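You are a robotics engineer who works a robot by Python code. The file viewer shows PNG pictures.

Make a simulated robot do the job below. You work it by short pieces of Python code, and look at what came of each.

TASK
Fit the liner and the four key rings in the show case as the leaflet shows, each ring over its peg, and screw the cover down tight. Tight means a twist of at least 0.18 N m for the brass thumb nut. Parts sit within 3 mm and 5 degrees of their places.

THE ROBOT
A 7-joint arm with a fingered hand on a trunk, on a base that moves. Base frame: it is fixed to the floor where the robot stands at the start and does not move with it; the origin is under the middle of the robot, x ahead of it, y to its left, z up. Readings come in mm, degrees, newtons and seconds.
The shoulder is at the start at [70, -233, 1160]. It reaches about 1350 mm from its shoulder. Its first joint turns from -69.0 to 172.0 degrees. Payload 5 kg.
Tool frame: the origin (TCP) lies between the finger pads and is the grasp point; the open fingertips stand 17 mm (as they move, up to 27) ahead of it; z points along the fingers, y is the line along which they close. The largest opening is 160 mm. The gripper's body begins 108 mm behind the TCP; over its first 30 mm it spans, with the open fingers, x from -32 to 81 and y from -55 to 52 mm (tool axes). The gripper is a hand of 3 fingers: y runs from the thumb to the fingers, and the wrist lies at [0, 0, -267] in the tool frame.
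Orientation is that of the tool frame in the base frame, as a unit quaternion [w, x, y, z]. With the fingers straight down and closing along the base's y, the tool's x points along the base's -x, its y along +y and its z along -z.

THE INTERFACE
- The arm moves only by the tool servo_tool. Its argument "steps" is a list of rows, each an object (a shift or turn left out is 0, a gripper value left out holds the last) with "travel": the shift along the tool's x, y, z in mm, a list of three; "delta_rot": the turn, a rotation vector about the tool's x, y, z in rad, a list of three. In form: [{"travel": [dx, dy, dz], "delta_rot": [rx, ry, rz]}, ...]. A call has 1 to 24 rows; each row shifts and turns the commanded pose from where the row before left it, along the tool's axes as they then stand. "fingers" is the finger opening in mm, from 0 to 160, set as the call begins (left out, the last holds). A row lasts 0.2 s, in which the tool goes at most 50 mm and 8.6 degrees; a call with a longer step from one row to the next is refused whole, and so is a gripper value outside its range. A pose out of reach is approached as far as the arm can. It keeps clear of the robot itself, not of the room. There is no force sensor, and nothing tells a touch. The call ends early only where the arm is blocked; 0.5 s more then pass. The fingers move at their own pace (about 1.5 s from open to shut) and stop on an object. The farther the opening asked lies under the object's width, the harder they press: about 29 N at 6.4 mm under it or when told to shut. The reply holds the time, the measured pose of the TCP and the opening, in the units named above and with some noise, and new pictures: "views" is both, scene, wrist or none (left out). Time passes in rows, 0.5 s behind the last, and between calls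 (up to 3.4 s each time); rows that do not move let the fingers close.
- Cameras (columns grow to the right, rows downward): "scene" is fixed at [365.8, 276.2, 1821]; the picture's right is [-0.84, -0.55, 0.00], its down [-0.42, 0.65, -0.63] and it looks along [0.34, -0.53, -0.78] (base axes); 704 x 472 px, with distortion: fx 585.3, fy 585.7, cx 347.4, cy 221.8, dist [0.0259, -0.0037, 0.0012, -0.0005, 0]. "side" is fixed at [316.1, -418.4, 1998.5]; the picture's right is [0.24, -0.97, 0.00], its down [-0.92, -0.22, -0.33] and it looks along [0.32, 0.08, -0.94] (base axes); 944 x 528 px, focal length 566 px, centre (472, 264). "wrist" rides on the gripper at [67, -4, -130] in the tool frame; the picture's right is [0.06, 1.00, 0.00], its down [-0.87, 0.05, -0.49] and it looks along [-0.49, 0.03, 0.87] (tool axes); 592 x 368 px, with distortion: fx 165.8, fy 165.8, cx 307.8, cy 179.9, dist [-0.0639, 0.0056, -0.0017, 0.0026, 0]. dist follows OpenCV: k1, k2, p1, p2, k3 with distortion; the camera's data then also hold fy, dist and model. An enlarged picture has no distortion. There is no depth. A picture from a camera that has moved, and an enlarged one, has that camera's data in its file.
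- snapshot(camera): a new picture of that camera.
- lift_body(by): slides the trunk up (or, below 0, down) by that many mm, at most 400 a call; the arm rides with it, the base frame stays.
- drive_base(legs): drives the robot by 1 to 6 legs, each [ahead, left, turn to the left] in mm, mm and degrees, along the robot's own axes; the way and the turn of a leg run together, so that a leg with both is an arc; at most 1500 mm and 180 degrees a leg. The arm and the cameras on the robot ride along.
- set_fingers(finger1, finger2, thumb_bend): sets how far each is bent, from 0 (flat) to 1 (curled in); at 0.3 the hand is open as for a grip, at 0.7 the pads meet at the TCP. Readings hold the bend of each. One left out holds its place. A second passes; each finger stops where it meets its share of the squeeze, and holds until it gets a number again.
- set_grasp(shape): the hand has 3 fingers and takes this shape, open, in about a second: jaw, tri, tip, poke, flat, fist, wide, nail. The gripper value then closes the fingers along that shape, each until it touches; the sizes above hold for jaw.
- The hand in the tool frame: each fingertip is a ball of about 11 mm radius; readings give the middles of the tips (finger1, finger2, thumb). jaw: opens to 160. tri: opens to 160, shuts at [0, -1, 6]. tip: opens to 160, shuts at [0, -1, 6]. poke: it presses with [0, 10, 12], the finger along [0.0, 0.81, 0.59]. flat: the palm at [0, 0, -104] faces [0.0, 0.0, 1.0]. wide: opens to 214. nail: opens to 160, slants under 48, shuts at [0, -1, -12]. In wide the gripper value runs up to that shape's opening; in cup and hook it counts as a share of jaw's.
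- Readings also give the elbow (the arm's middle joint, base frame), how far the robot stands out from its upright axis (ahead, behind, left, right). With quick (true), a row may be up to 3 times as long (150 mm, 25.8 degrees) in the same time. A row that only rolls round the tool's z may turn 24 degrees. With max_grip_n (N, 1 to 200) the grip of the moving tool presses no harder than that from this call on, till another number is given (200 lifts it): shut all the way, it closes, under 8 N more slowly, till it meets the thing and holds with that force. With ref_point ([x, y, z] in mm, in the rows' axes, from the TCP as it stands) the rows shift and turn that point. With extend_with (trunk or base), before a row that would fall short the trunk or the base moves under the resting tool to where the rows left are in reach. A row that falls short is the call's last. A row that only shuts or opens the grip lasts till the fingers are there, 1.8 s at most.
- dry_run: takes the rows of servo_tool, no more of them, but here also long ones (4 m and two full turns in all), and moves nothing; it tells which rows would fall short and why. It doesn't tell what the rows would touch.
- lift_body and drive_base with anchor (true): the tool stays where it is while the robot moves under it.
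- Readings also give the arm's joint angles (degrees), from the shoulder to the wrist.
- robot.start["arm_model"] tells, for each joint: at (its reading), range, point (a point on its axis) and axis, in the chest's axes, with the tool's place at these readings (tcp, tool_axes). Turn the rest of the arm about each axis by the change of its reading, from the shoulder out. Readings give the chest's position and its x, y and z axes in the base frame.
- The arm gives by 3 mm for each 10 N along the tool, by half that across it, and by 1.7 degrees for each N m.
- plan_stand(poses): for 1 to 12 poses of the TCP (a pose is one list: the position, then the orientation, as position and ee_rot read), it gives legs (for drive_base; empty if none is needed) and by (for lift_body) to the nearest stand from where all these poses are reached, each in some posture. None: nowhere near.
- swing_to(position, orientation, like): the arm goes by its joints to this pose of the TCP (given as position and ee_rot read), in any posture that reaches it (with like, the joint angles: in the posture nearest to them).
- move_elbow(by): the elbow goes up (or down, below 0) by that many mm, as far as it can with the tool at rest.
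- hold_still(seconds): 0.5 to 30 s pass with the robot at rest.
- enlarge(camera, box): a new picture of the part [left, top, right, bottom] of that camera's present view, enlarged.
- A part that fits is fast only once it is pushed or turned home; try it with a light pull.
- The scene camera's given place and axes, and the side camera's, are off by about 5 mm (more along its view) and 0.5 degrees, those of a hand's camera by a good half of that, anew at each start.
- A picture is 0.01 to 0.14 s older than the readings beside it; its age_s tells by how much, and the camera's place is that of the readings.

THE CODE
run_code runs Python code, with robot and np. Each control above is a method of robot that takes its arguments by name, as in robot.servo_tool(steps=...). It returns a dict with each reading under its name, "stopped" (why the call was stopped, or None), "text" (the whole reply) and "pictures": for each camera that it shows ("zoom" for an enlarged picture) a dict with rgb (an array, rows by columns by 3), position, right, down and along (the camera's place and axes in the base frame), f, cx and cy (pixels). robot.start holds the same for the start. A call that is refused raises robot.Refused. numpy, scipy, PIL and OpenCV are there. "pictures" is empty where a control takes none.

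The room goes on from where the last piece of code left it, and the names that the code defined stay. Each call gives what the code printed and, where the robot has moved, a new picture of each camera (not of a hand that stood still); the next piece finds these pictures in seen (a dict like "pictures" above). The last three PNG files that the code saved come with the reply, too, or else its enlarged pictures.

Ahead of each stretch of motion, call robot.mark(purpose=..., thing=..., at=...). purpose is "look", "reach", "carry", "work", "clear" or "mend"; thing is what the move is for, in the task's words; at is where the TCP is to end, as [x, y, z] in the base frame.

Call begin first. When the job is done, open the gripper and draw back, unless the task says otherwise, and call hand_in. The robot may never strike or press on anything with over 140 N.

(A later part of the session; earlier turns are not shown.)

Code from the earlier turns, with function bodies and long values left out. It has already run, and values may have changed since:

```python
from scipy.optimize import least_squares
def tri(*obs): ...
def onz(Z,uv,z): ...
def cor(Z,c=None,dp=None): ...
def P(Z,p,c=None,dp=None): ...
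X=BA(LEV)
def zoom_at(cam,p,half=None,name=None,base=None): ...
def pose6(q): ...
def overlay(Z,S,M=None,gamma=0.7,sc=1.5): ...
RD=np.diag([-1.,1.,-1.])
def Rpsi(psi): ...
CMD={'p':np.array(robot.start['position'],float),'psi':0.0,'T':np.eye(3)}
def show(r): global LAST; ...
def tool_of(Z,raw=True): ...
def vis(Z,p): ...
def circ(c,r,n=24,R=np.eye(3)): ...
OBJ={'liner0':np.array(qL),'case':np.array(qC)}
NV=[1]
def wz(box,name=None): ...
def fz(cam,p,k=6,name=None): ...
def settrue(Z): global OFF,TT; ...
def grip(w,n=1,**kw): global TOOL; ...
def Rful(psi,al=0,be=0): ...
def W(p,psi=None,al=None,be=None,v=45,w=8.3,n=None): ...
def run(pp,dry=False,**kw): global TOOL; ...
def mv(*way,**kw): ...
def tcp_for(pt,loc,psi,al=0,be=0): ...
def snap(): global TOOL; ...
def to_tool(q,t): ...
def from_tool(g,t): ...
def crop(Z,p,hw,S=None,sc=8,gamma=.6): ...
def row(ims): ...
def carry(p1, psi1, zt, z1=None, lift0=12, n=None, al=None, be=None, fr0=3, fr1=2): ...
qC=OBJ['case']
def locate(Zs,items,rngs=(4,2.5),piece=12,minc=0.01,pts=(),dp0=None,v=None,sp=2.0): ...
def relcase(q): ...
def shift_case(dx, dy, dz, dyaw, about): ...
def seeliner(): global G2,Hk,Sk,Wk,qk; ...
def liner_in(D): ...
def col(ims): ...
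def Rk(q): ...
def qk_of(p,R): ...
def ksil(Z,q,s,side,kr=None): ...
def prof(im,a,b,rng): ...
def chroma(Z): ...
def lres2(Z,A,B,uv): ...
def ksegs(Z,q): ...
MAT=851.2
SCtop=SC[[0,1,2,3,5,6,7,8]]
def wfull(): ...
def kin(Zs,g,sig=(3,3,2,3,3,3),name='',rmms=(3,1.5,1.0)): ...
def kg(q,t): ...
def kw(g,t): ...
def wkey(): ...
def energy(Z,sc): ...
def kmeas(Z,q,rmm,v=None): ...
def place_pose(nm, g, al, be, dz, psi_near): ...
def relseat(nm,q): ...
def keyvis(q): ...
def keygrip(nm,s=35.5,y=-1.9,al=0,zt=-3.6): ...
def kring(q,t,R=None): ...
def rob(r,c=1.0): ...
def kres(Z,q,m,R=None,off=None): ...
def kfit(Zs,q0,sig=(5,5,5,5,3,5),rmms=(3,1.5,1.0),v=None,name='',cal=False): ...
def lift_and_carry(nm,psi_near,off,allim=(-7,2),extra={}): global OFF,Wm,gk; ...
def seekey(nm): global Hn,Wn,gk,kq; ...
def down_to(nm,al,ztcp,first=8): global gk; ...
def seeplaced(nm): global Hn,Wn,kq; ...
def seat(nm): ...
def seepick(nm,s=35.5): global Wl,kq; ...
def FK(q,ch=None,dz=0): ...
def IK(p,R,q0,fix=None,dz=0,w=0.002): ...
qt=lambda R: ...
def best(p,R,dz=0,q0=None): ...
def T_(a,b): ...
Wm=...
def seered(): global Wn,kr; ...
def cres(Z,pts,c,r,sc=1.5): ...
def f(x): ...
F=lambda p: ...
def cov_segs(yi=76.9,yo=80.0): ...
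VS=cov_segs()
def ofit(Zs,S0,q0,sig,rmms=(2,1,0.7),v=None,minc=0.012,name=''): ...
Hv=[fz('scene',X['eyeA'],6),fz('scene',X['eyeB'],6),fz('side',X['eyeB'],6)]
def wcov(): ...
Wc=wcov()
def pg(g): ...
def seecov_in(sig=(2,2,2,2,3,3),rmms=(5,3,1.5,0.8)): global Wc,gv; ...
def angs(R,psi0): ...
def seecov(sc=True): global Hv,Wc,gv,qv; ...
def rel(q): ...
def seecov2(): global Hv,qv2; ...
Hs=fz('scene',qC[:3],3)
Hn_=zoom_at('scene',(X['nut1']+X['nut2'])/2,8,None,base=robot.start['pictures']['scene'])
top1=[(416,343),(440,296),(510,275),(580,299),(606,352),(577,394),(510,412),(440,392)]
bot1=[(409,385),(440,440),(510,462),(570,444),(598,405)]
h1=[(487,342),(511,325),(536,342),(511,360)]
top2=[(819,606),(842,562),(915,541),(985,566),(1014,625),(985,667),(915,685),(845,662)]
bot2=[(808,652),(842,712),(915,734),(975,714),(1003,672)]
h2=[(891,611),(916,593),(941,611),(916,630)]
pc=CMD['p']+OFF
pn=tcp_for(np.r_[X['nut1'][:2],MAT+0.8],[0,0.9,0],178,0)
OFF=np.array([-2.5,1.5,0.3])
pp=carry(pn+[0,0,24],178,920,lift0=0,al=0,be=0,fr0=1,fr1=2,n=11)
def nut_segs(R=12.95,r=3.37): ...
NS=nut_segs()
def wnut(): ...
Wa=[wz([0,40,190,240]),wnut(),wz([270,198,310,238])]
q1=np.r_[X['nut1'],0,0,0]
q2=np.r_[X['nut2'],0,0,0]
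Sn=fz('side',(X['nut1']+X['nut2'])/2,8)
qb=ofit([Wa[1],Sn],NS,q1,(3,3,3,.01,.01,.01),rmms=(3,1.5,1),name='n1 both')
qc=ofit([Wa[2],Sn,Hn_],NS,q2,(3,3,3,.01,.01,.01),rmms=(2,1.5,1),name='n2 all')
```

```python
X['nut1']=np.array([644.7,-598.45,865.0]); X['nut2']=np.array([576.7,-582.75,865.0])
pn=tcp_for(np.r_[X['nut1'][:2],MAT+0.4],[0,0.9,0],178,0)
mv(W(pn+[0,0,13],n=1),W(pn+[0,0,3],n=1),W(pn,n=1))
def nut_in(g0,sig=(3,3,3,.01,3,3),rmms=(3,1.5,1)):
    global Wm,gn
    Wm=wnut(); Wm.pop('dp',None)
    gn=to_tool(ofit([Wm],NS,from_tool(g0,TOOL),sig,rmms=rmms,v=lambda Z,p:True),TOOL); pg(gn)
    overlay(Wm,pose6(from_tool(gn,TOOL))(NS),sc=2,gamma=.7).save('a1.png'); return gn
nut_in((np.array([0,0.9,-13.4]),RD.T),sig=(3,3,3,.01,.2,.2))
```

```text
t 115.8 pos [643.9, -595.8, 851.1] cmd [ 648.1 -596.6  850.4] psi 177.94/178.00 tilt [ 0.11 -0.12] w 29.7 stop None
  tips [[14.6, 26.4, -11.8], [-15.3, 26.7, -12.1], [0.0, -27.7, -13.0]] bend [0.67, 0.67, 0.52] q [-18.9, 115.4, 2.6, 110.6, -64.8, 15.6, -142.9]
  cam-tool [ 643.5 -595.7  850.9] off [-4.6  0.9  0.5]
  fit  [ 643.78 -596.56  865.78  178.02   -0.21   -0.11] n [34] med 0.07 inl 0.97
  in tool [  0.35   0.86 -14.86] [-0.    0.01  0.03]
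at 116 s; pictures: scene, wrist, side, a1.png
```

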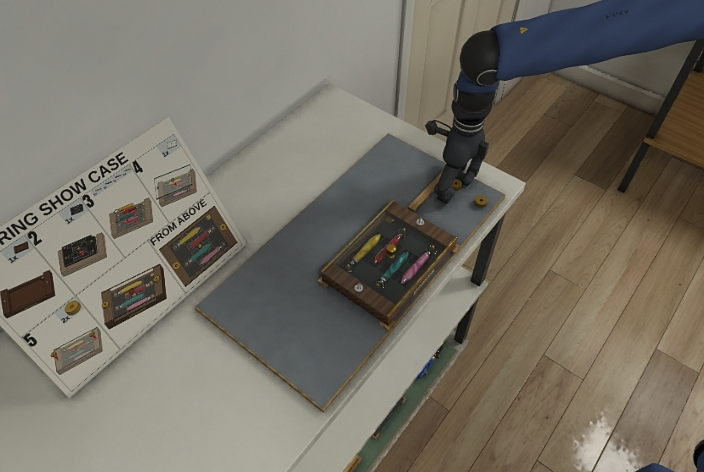

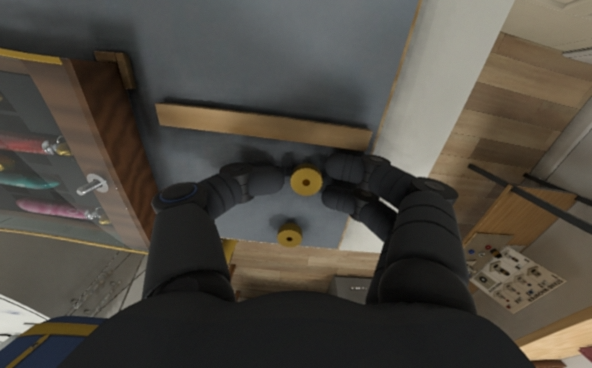

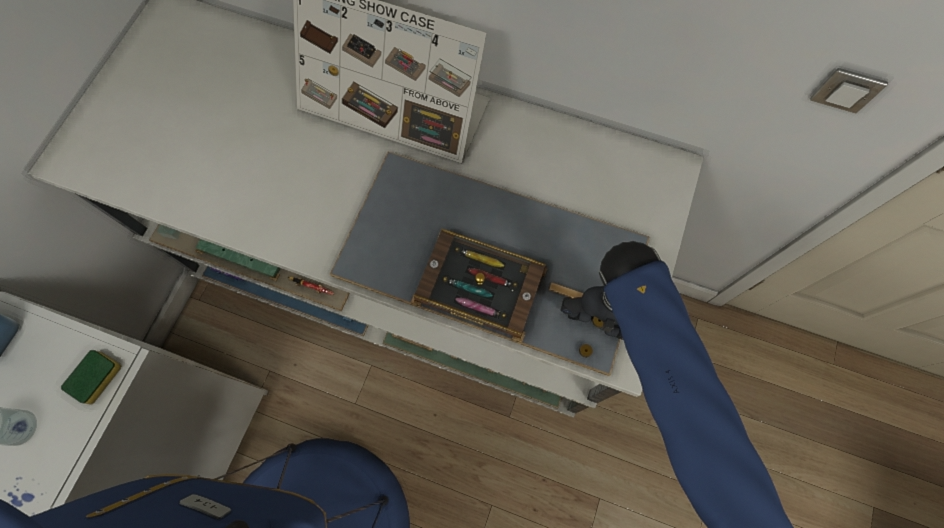

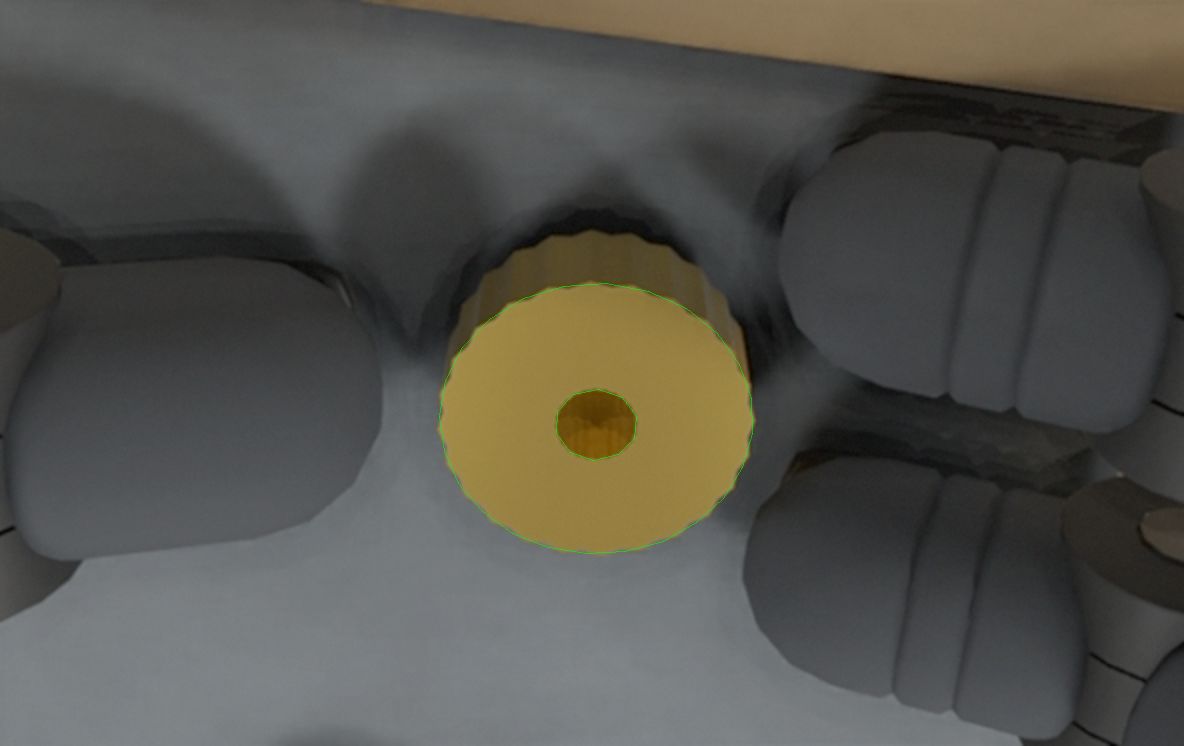

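```python
grip(8,max_grip_n=10)
nut_in(gn,sig=(2,2,2,.01,4,4))
robot.mark(purpose='carry',thing='first thumb nut',at=[float(X['studL'][0]),float(X['studL'][1]),898.0])
if abs(gn[0][2]+14.8)<2.5 and LAST['width']>11:
    mv(W(CMD['p']+OFF+[0,0,16],n=2))
    nut_in(gn,sig=(2,2,2,.01,4,4))
```

```text
t 116.7 pos [644.0, -595.9, 850.7] cmd [ 648.1 -596.6  850.4] psi 177.82/178.00 tilt [ 0.11 -0.12] w 21.4 stop None
  tips [[15.0, 19.3, -12.7], [-14.6, 20.0, -13.2], [-0.4, -18.5, -15.6]] bend [0.71, 0.71, 0.57] q [-18.9, 115.3, 2.6, 110.6, -64.8, 15.6, -142.9]
  fit  [ 643.37 -598.8   866.1   178.01    1.28   -0.41] n [32] med 0.1 inl 0.84
  in tool [ -0.11   2.99 -15.49] [-0.01 -1.46  0.27]
t 117.6 pos [643.4, -596.4, 866.0] cmd [ 648.1 -596.6  866.4] psi 177.82/178.00 tilt [ 0.23 -0.12] w 17.8 stop None
  tips [[14.9, 18.8, -12.7], [-14.8, 20.2, -12.2], [-0.1, -18.9, -14.2]] bend [0.71, 0.71, 0.57] q [-17.5, 115.9, 2.4, 110.6, -65.6, 16.8, -143.1]
  cam-tool [ 645.4 -595.2  866.4] off [-2.7  1.4 -0.1]
  fit  [ 645.26 -598.39  881.33  177.98    1.22   -1.36] n [28] med 0.11 inl 1.0
  in tool [ -0.07   3.16 -14.95] [-0.02 -1.27  1.3 ]
at 118 s; pictures: scene, wrist, side, a1.png
```

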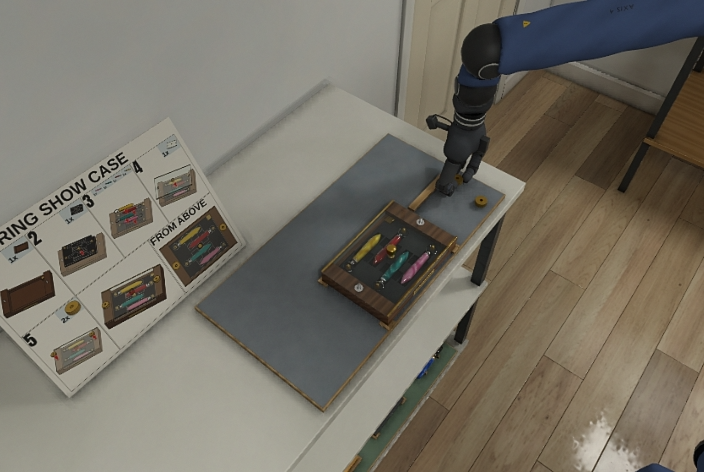

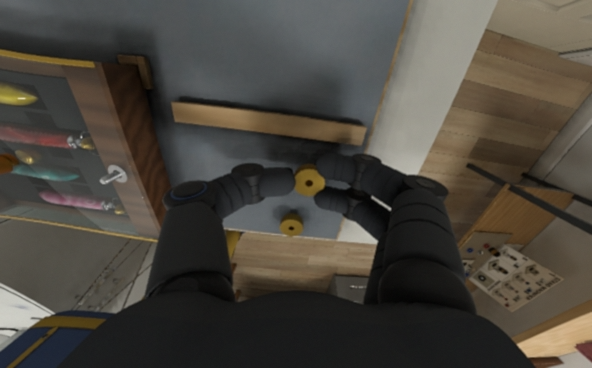

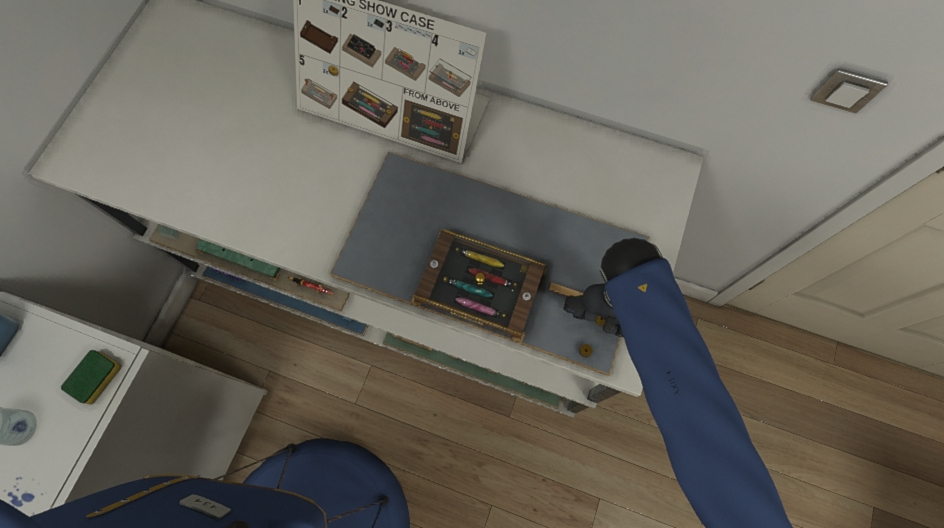

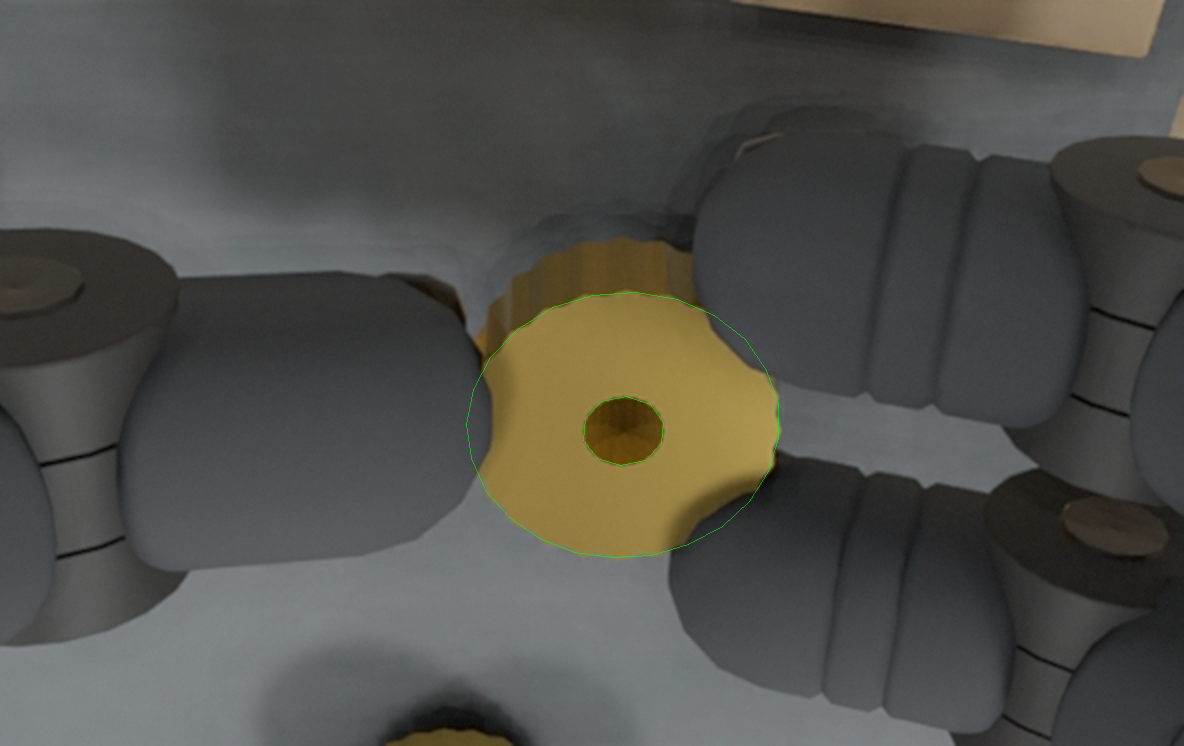

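```python
NH=13.8
def nut_tcp(st,ztop,psi,g): return np.r_[X[st][:2],ztop]-Rpsi(psi)@g
gq=gn[0]+[-0.3,0,0.6]
p=nut_tcp('studL',X['studL'][2]+5+NH,232,gq); OFF=np.array([-1.5,3.5,0.3]); print(p)
pp=carry(p,232,924,lift0=0,al=0,be=0,fr0=3,fr1=2,n=15)
print(np.round(pp[:6],1))
def seenut(st,fit=True):
    global Wa,qn,gn,Hs
    Wa=[wz([130,20,480,290])]; Wm=wnut()
    if fit: gn=to_tool(ofit([Wm],NS,from_tool(gn,TOOL),(2,2,2,.01,3,3),rmms=(2,1.2,.8),v=nvis),TOOL); pg(gn)
    qn0=from_tool(gn,(CMD['p']+OFF,TOOL[1]))
    def v(Z,p):
        if not vis(Z,p): return False
        o=cor(Z)[0]; d=p-o; d/=np.linalg.norm(d); return np.linalg.norm(np.cross(qn0[:3]-[0,0,5]-o,d))>16
    locate(Wa,[(qC,SCtop),(OBJ['cover'],VS)],dp0=np.r_[CMD['p']+OFF-TOOL[0],0,0,0],rngs=(6,3,2),v=v)
    Wm['dp']=Wa[0]['dp']; qn=from_tool(gn,TT)
    print('  nut top - stud tip',(qn[:3]-X[st]).round(2),'tilt',qn[4:].round(1))
    Hs=[zoom_at(c,X[st],10,None,base=robot.start['pictures'][c]) for c in('scene','side')]
    S=np.r_[pose6(qn)(NS),circ(X[st],2,12)]
    overlay(Wa[0],np.r_[pose6(qC)(SCtop),pose6(OBJ['cover'])(VS)],sc=2,gamma=.7).save('a1.png')
    row([crop(Wm,qn[:3],120,S,sc=2),crop(Hs[0],X[st],120,S,sc=2),crop(Hs[1],X[st],120,S,sc=2)]).save('a2.png')
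    return Wm
nvis=lambda Z,p:True
if 'every row' in run(pp,dry=True)['text']:
    run(pp); Wm=seenut('studL')
```

```text
[ 671.565 -235.313  905.101]
[[ 648.1 -596.6  885.5  181.6    0.     0. ]
 [ 648.1 -596.6  904.6  185.2    0.     0. ]
 [ 648.6 -589.6  923.7  188.8    0.     0. ]
 [ 649.9 -570.1  923.7  192.4    0.     0. ]
 [ 652.  -540.7  923.7  196.     0.     0. ]
 [ 654.6 -503.9  923.7  199.6    0.     0. ]]
every row is in reach
fingertips at the last pose, as now bent (base frame): [[693.0, -239.0, 918.0], [675.0, -263.0, 917.0], [655.0, -228.0, 920.0]]
t 121.0 pos [669.8, -238.7, 905.1] cmd [ 673.1 -238.8  904.8] psi -128.05/232.00 tilt [-0.   -0.26] w 17.7 stop None
  tips [[14.9, 18.8, -12.7], [-15.3, 19.1, -11.7], [-0.1, -18.9, -14.2]] bend [0.71, 0.71, 0.57] q [-41.3, 138.6, 36.1, 123.2, -57.6, 19.5, -155.3]
  cam-tool [ 669.2 -238.2  903.7] off [-3.9  0.6 -1.1]
  fit  [ 671.81 -240.01  918.83 -128.14    1.26    1.22] n [28] med 0.16 inl 1.0
  in tool [  0.11   3.2  -15.1 ] [-0.01 -1.8   0.6 ]
  locate n 41 med 0.1 inl 0.95 dp [1.39 2.89 0.63] [ 0.09 -0.01 -0.02]
  TRUE [ 670.58 -235.09  904.26] psi -128.15 tilt [-0.16 -0.23] OFF [-2.49  3.72 -0.54]
  nut top - stud tip [-0.62  0.63 18.71] tilt [1.4 1.2]
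at 121 s; pictures: scene, wrist, side, a1.png, a2.png
```

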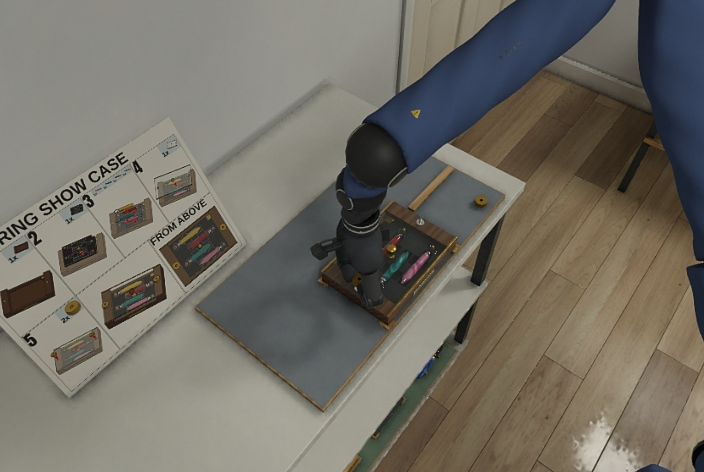

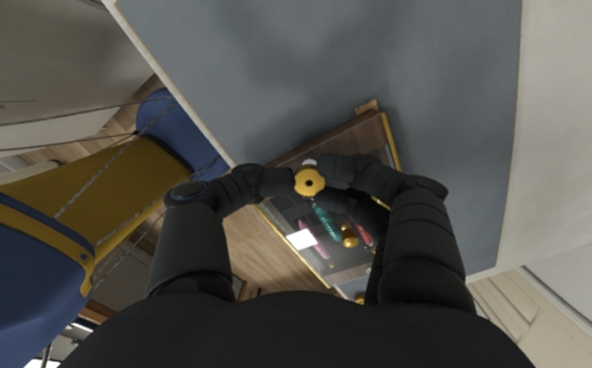

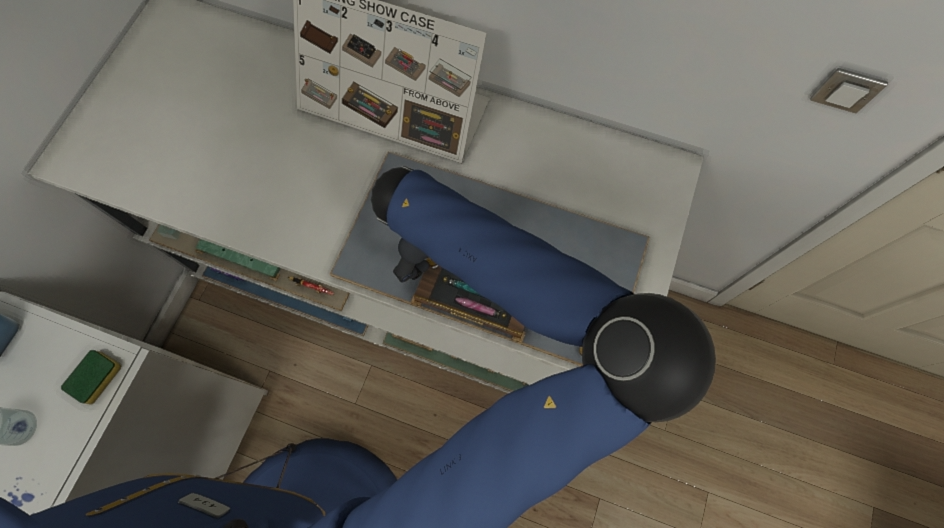

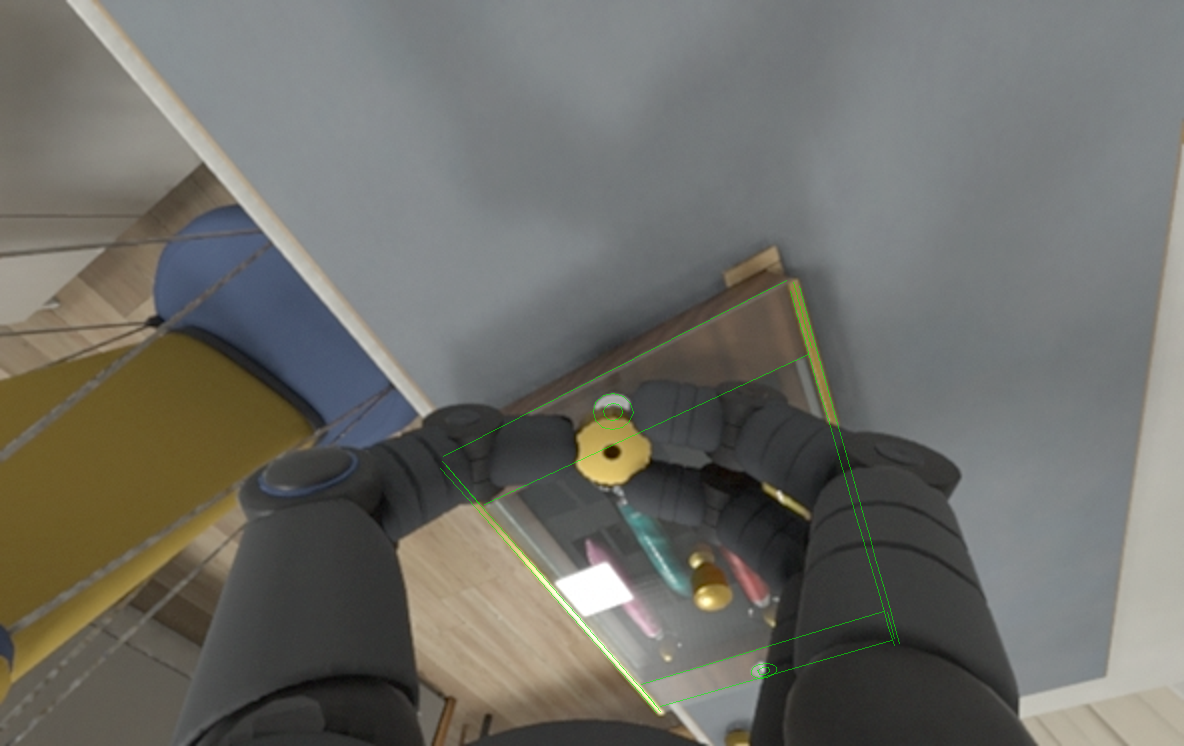

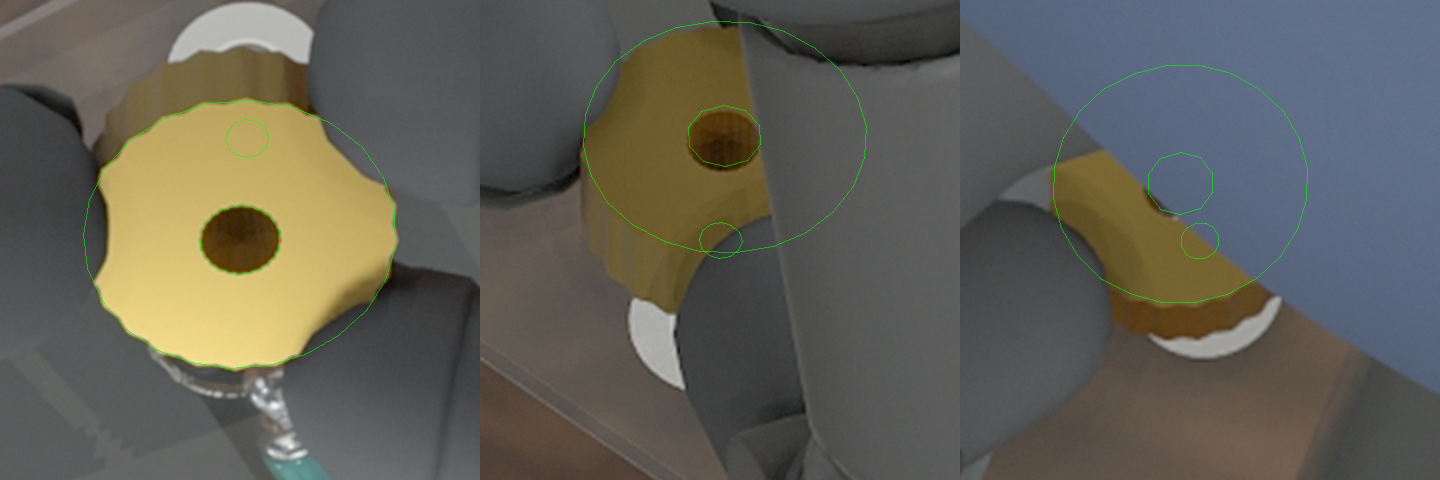

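```python
NS=nut_segs(13.02,3.39)
pc=CMD['p']+OFF; d=np.array([0.95,-0.5,0])
mv(W(pc+d+[0,0,-2],n=1),W(pc+d+[0,0,-6.8],n=2))
Wm=seenut('studL')
```

```text
t 122.1 pos [670.3, -239.0, 897.7] cmd [ 674.  -239.3  898. ] psi -128.30/232.00 tilt [ 0.05 -0.1 ] w 17.7 stop None
  tips [[14.9, 18.8, -12.7], [-15.3, 19.1, -11.7], [-0.1, -18.9, -14.2]] bend [0.71, 0.71, 0.57] q [-42.3, 138.3, 36.6, 123.0, -57.8, 18.8, -155.4]
  cam-tool [ 670.3 -239.8  898.2] off [-3.7 -0.5  0.2]
  fit  [ 672.68 -241.93  912.72 -128.3     1.34    0.93] n [28] med 0.15 inl 1.0
  in tool [ -0.21   3.23 -14.54] [-0.01 -1.76  0.69]
  locate n 46 med 0.14 inl 0.93 dp [ 1.51  3.89 -0.9 ] [ 0.08 -0.02 -0.03]
  TRUE [ 671.79 -235.73  897.18] psi -128.33 tilt [ 0.04 -0.21] OFF [-2.22  3.58 -0.82]
  nut top - stud tip [ 0.36 -0.3  11.08] tilt [1.4 0.9]
at 122 s; pictures: scene, wrist, side, a1.png, a2.png
```

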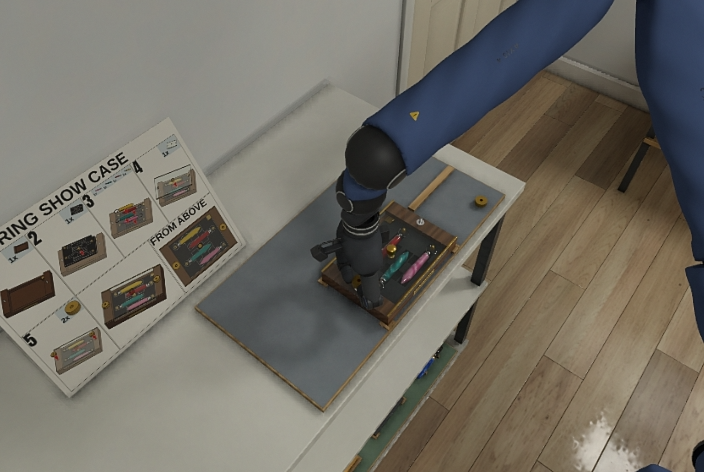

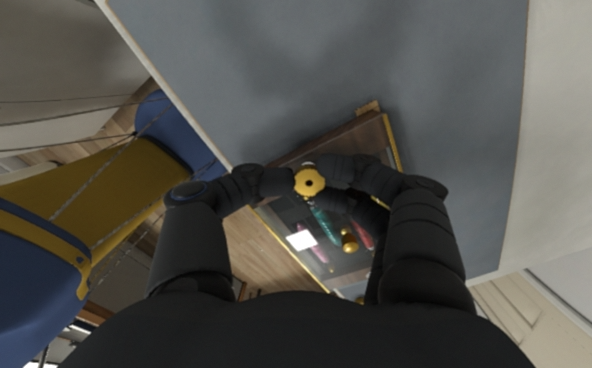

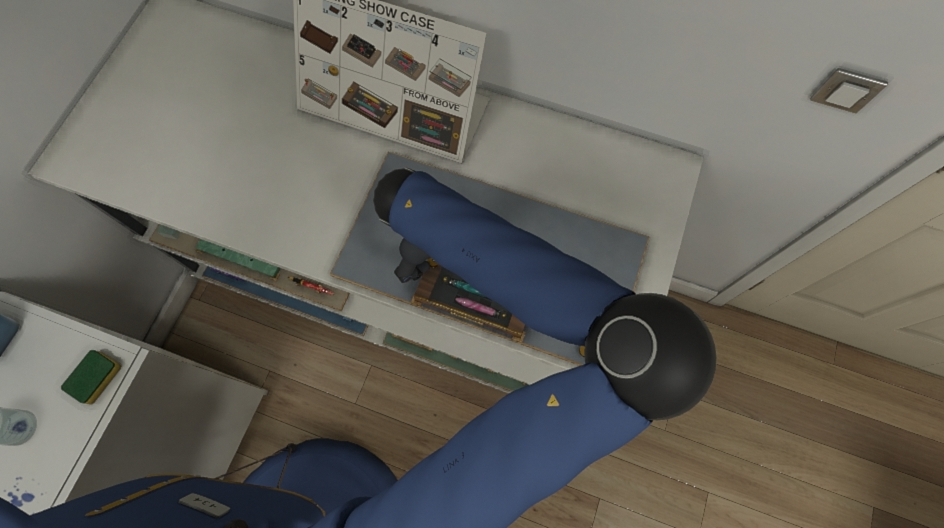

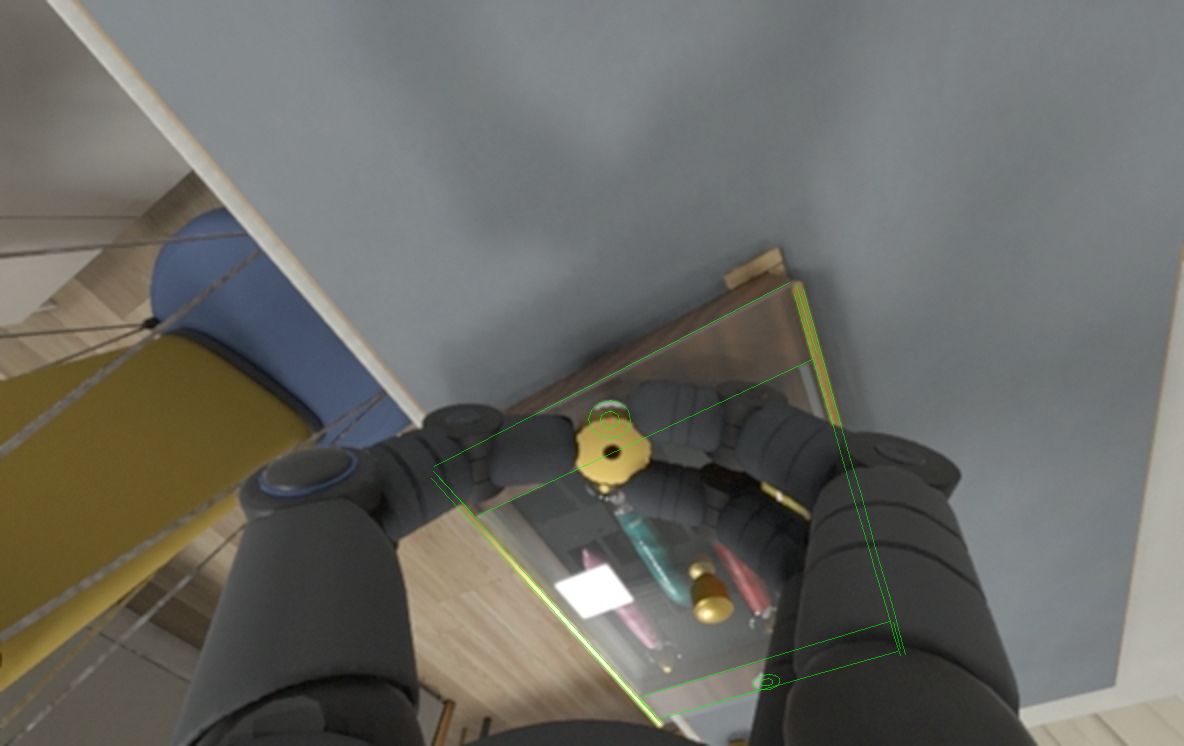

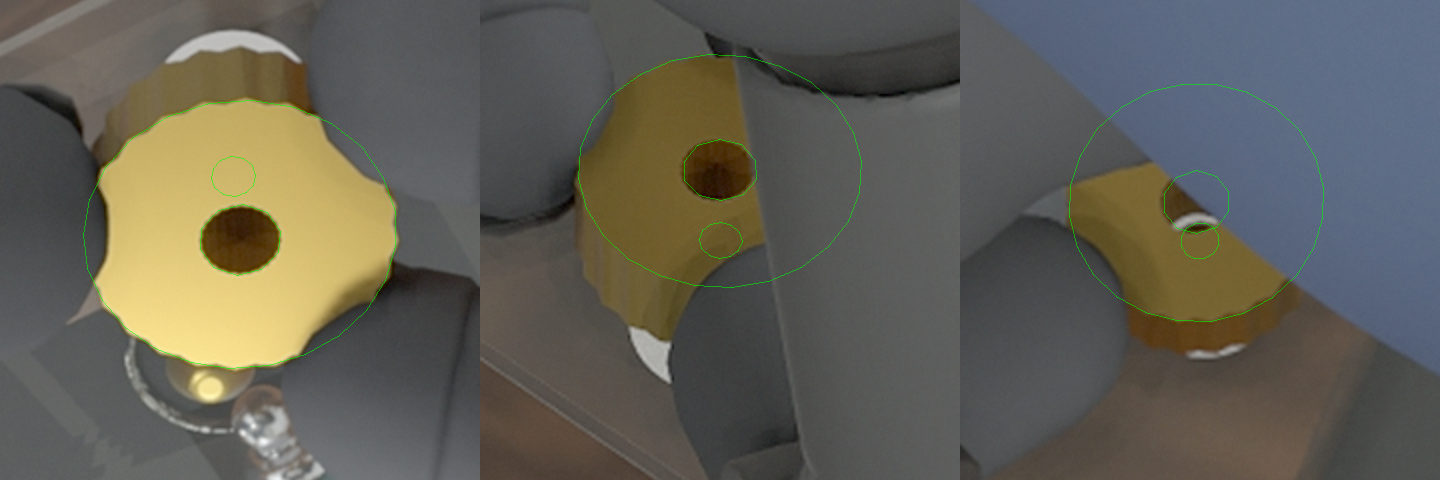

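```python
pc=CMD['p']+OFF
mv(W(pc+[-0.15,0.1,-6.0],n=3))
Wm=seenut('studL')
```

```text
t 122.9 pos [669.4, -239.6, 892.3] cmd [ 673.9 -239.2  892. ] psi -128.30/232.00 tilt [ 0.05 -0.1 ] w 17.7 stop None
  tips [[14.9, 18.8, -12.7], [-15.3, 19.1, -11.7], [-0.1, -18.9, -14.2]] bend [0.71, 0.71, 0.57] q [-42.6, 138.2, 36.4, 123.1, -57.6, 18.3, -155.4]
  cam-tool [ 671.  -239.1  893.1] off [-2.9  0.2  1.1]
  fit  [ 673.38 -241.2   907.61 -128.29    1.27    1.  ] n [28] med 0.16 inl 1.0
  in tool [ -0.25   3.24 -14.47] [-0.01 -1.75  0.56]
  locate n 44 med 0.13 inl 0.98 dp [ 0.4   3.08 -0.  ] [ 0.07 -0.   -0.01]
  TRUE [ 671.4  -235.81  893.06] psi -128.29 tilt [ 0.03 -0.19] OFF [-2.47  3.4   1.05]
  nut top - stud tip [-0.06 -0.42  6.88] tilt [1.3 1. ]
at 123 s; pictures: scene, wrist, side, a1.png, a2.png
```

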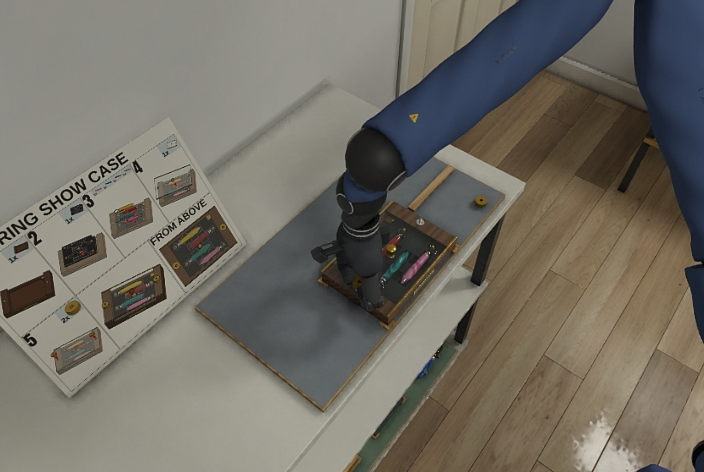

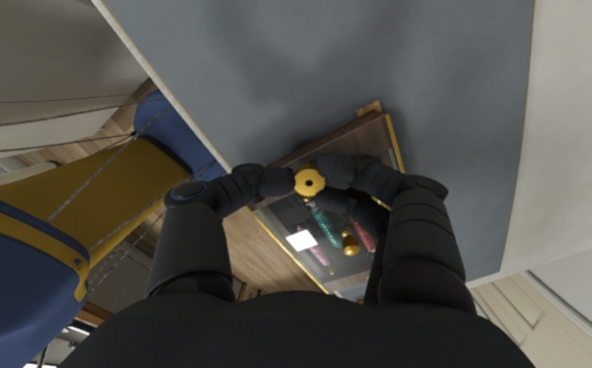

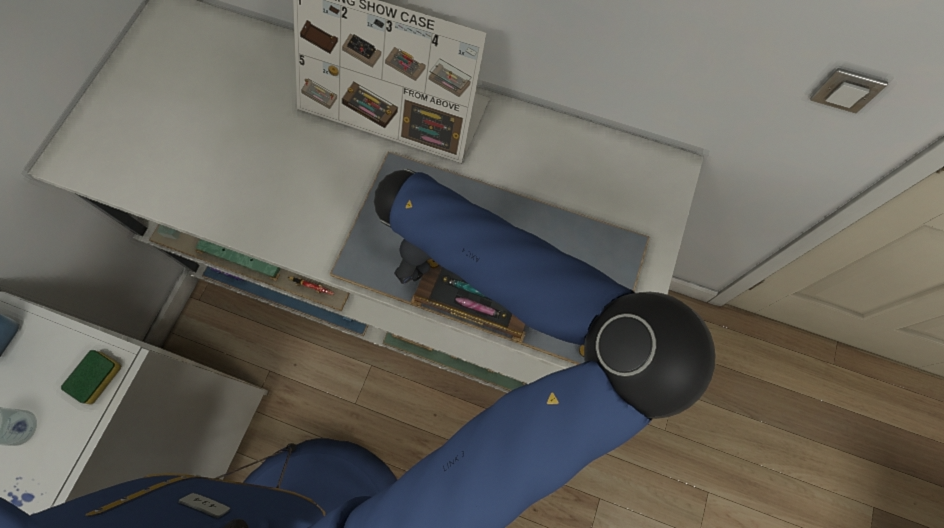

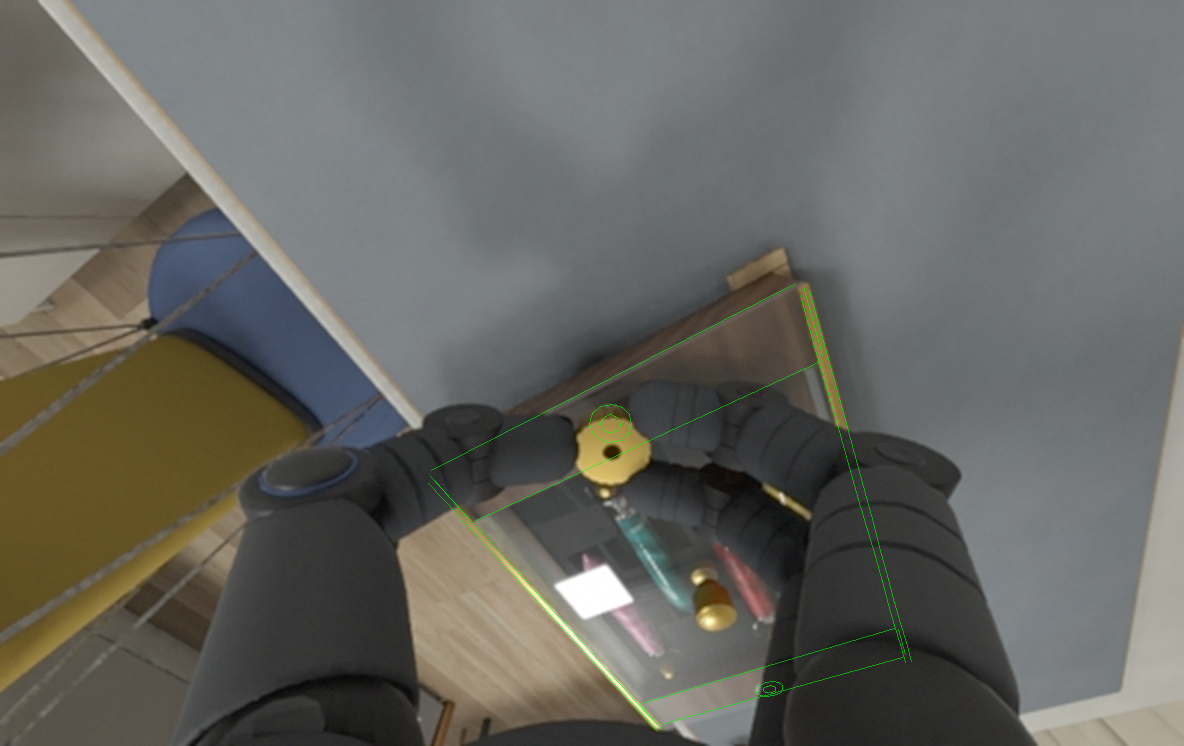

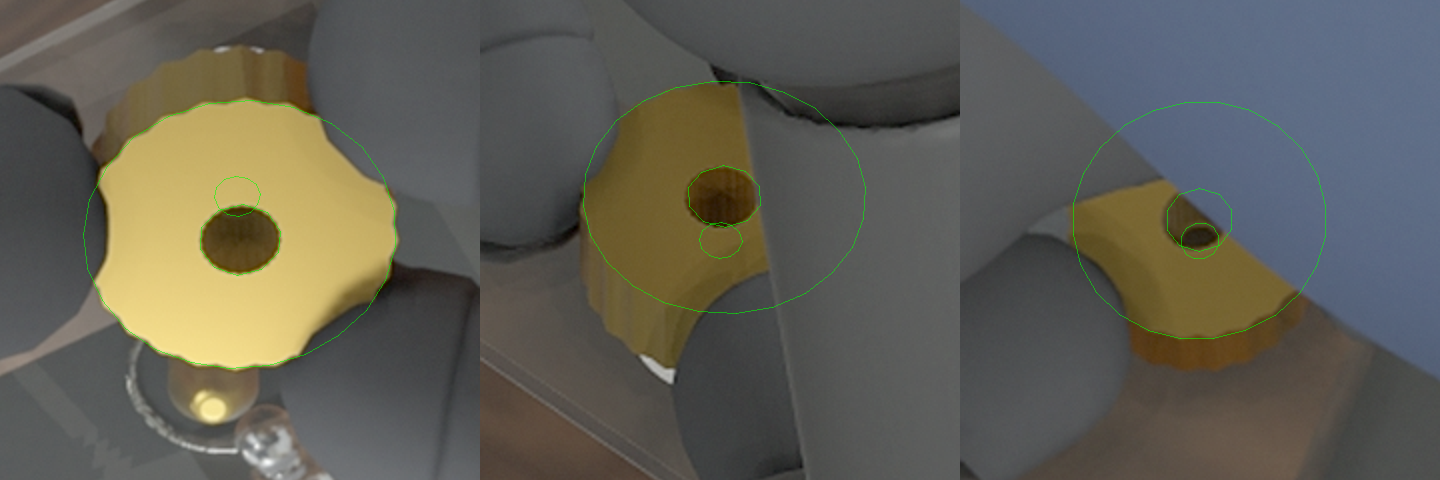

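```python
pc=CMD['p']+OFF
mv(W(pc+[0,0.2,-3.0],n=2))
Wm=seenut('studL')
```

```text
t 123.5 pos [668.7, -238.8, 890.7] cmd [ 673.9 -239.   889. ] psi -128.30/232.00 tilt [ 0.05 -0.1 ] w 17.8 stop None
  tips [[14.9, 18.8, -12.7], [-15.6, 18.7, -12.3], [-0.1, -18.9, -14.2]] bend [0.71, 0.71, 0.57] q [-42.9, 138.3, 36.3, 123.1, -57.4, 18.0, -155.3]
  cam-tool [ 670.8 -238.4  891.5] off [-3.1  0.6  2.5]
  fit  [ 672.97 -240.5   906.1  -128.23   -0.14   -0.16] n [28] med 0.17 inl 1.0
  in tool [ -0.33   3.1  -14.58] [ 0.   -0.02  0.07]
  locate n 39 med 0.14 inl 0.87 dp [ 1.02  2.54 -0.53] [ 0.06 -0.03 -0.12]
  TRUE [ 671.76 -235.61  890.9 ] psi -128.35 tilt [ 0.16 -0.14] OFF [-2.11  3.4   1.9 ]
  nut top - stud tip [ 0.12 -0.2   4.84] tilt [-0.1 -0.2]
at 124 s; pictures: scene, wrist, side, a1.png, a2.png
```

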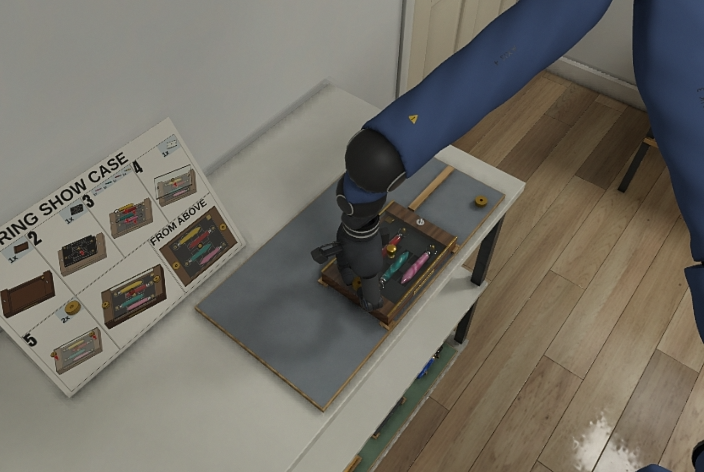

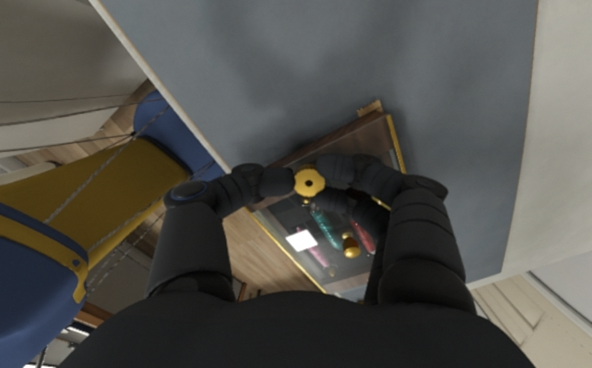

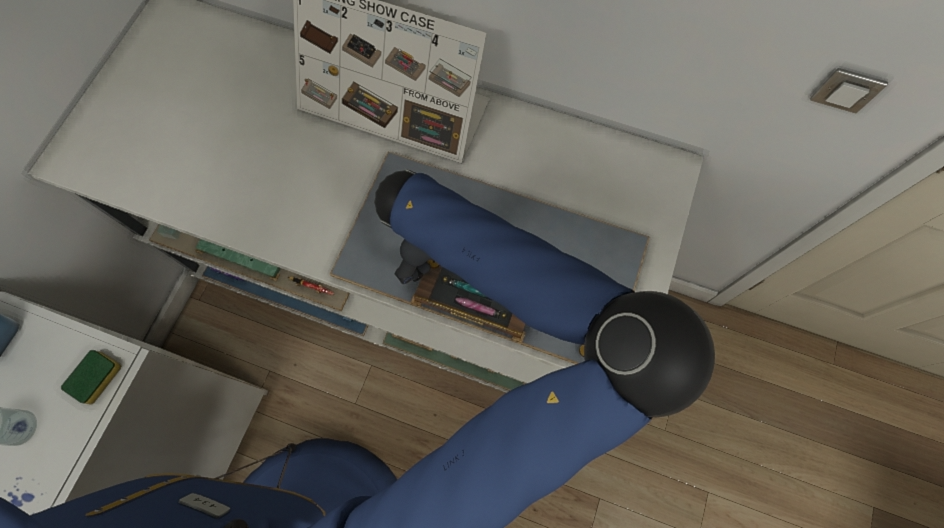

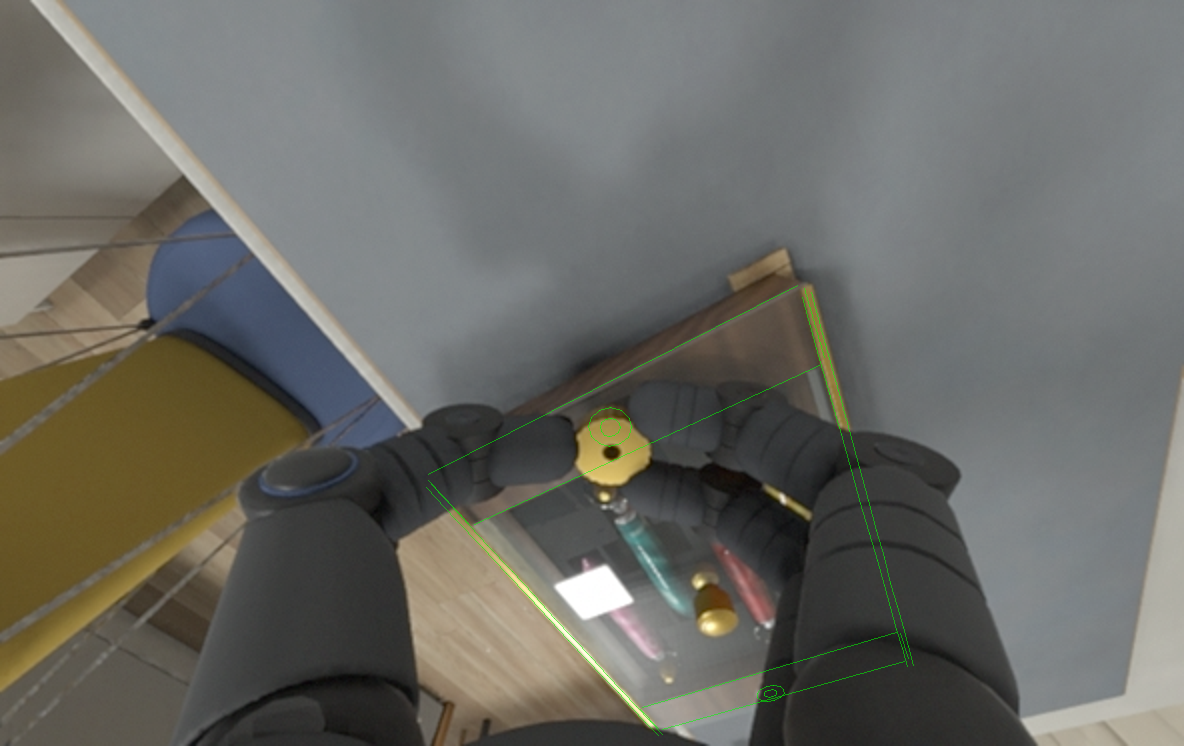

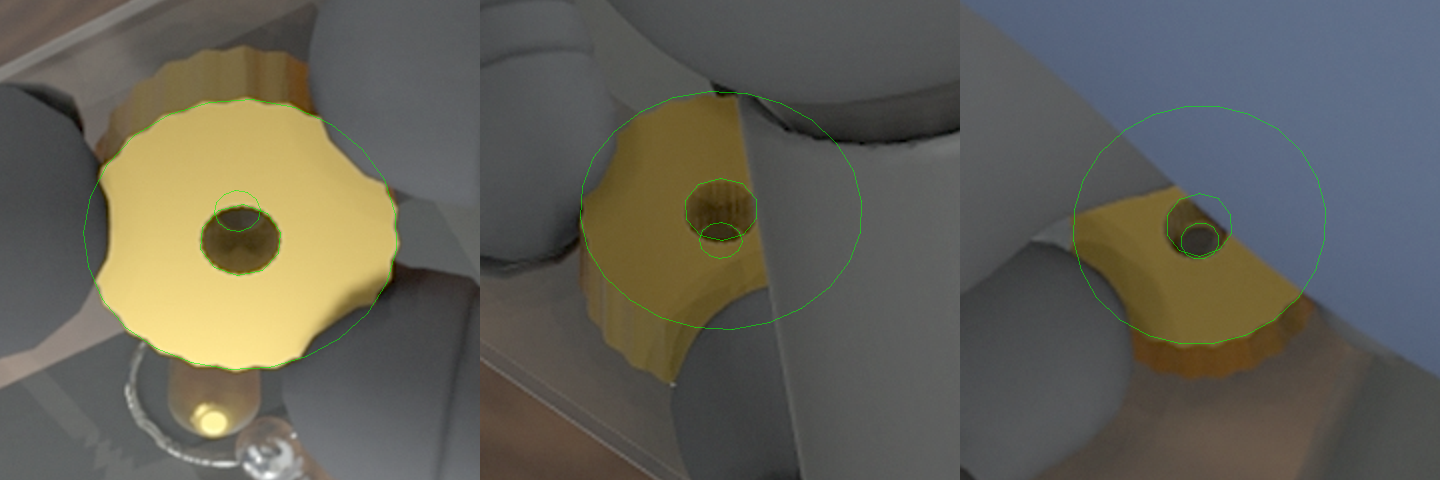

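```python
def twist(deg,dz,ref,step=23.5,**kw):
    # clockwise seen from above for deg>0, about the point ref (tool axes)
    global TOOL
    n=int(np.ceil(abs(deg)/step)); R=Rful(CMD['psi'],CMD['al'],CMD['be']); c=CMD['p']+R@np.array(ref,float)
    rows=[{'travel':[0,0,float(dz/n)],'delta_rot':[0,0,float(np.radians(deg/n))]} for _ in range(n)]
    r=robot.servo_tool(steps=rows,ref_point=[float(v) for v in ref],views='wrist',**kw)
    CMD['psi']-=deg; CMD['p']=c+[0,0,-dz]-Rful(CMD['psi'],CMD['al'],CMD['be'])@np.array(ref,float)
    show(r); NV[0]+=1; TOOL=tool_of(r['pictures']['wrist'])
    if r['stopped']: print('STOPPED',r['text'])
    return r
robot.mark(purpose='work',thing='first thumb nut',at=[float(X['studL'][0]),float(X['studL'][1]),888.0])
NL=[('start',CMD['psi'],qn[2],Wm)]
REF=[-0.3,4.1,0]
r=twist(141,0.5,REF,max_grip_n=14)
Wm=seenut('studL'); NL.append(('t1',CMD['psi'],qn[2],Wm))
```

```text
t 125.3 pos [677.3, -242.6, 889.9] cmd [ 681.  -242.   888.5] psi 90.73/91.00 tilt [-0.08  0.08] w 16.9 stop None
  tips [[14.9, 19.4, -12.1], [-15.6, 18.7, -12.3], [-0.1, -18.9, -14.2]] bend [0.71, 0.71, 0.58] q [-49.4, 133.3, 46.4, 121.5, -66.3, 16.5, -16.9]
  fit  [ 675.53 -241.45  905.58   90.82   -0.01    0.8 ] n [28] med 0.07 inl 1.0
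  in tool [ -0.04   3.13 -15.31] [-0.    0.67  0.21]
  locate n 43 med 0.28 inl 0.98 dp [-0.4   4.47 -1.1 ] [-0.01  0.03  0.46]
  TRUE [ 677.62 -236.99  889.15] psi 91.28 tilt [-0.17  0.2 ] OFF [-3.39  5.01  0.65]
  nut top - stud tip [0.7  0.48 3.82] tilt [-0.   0.8]
at 125 s; pictures: scene, wrist, side, a1.png, a2.png
```

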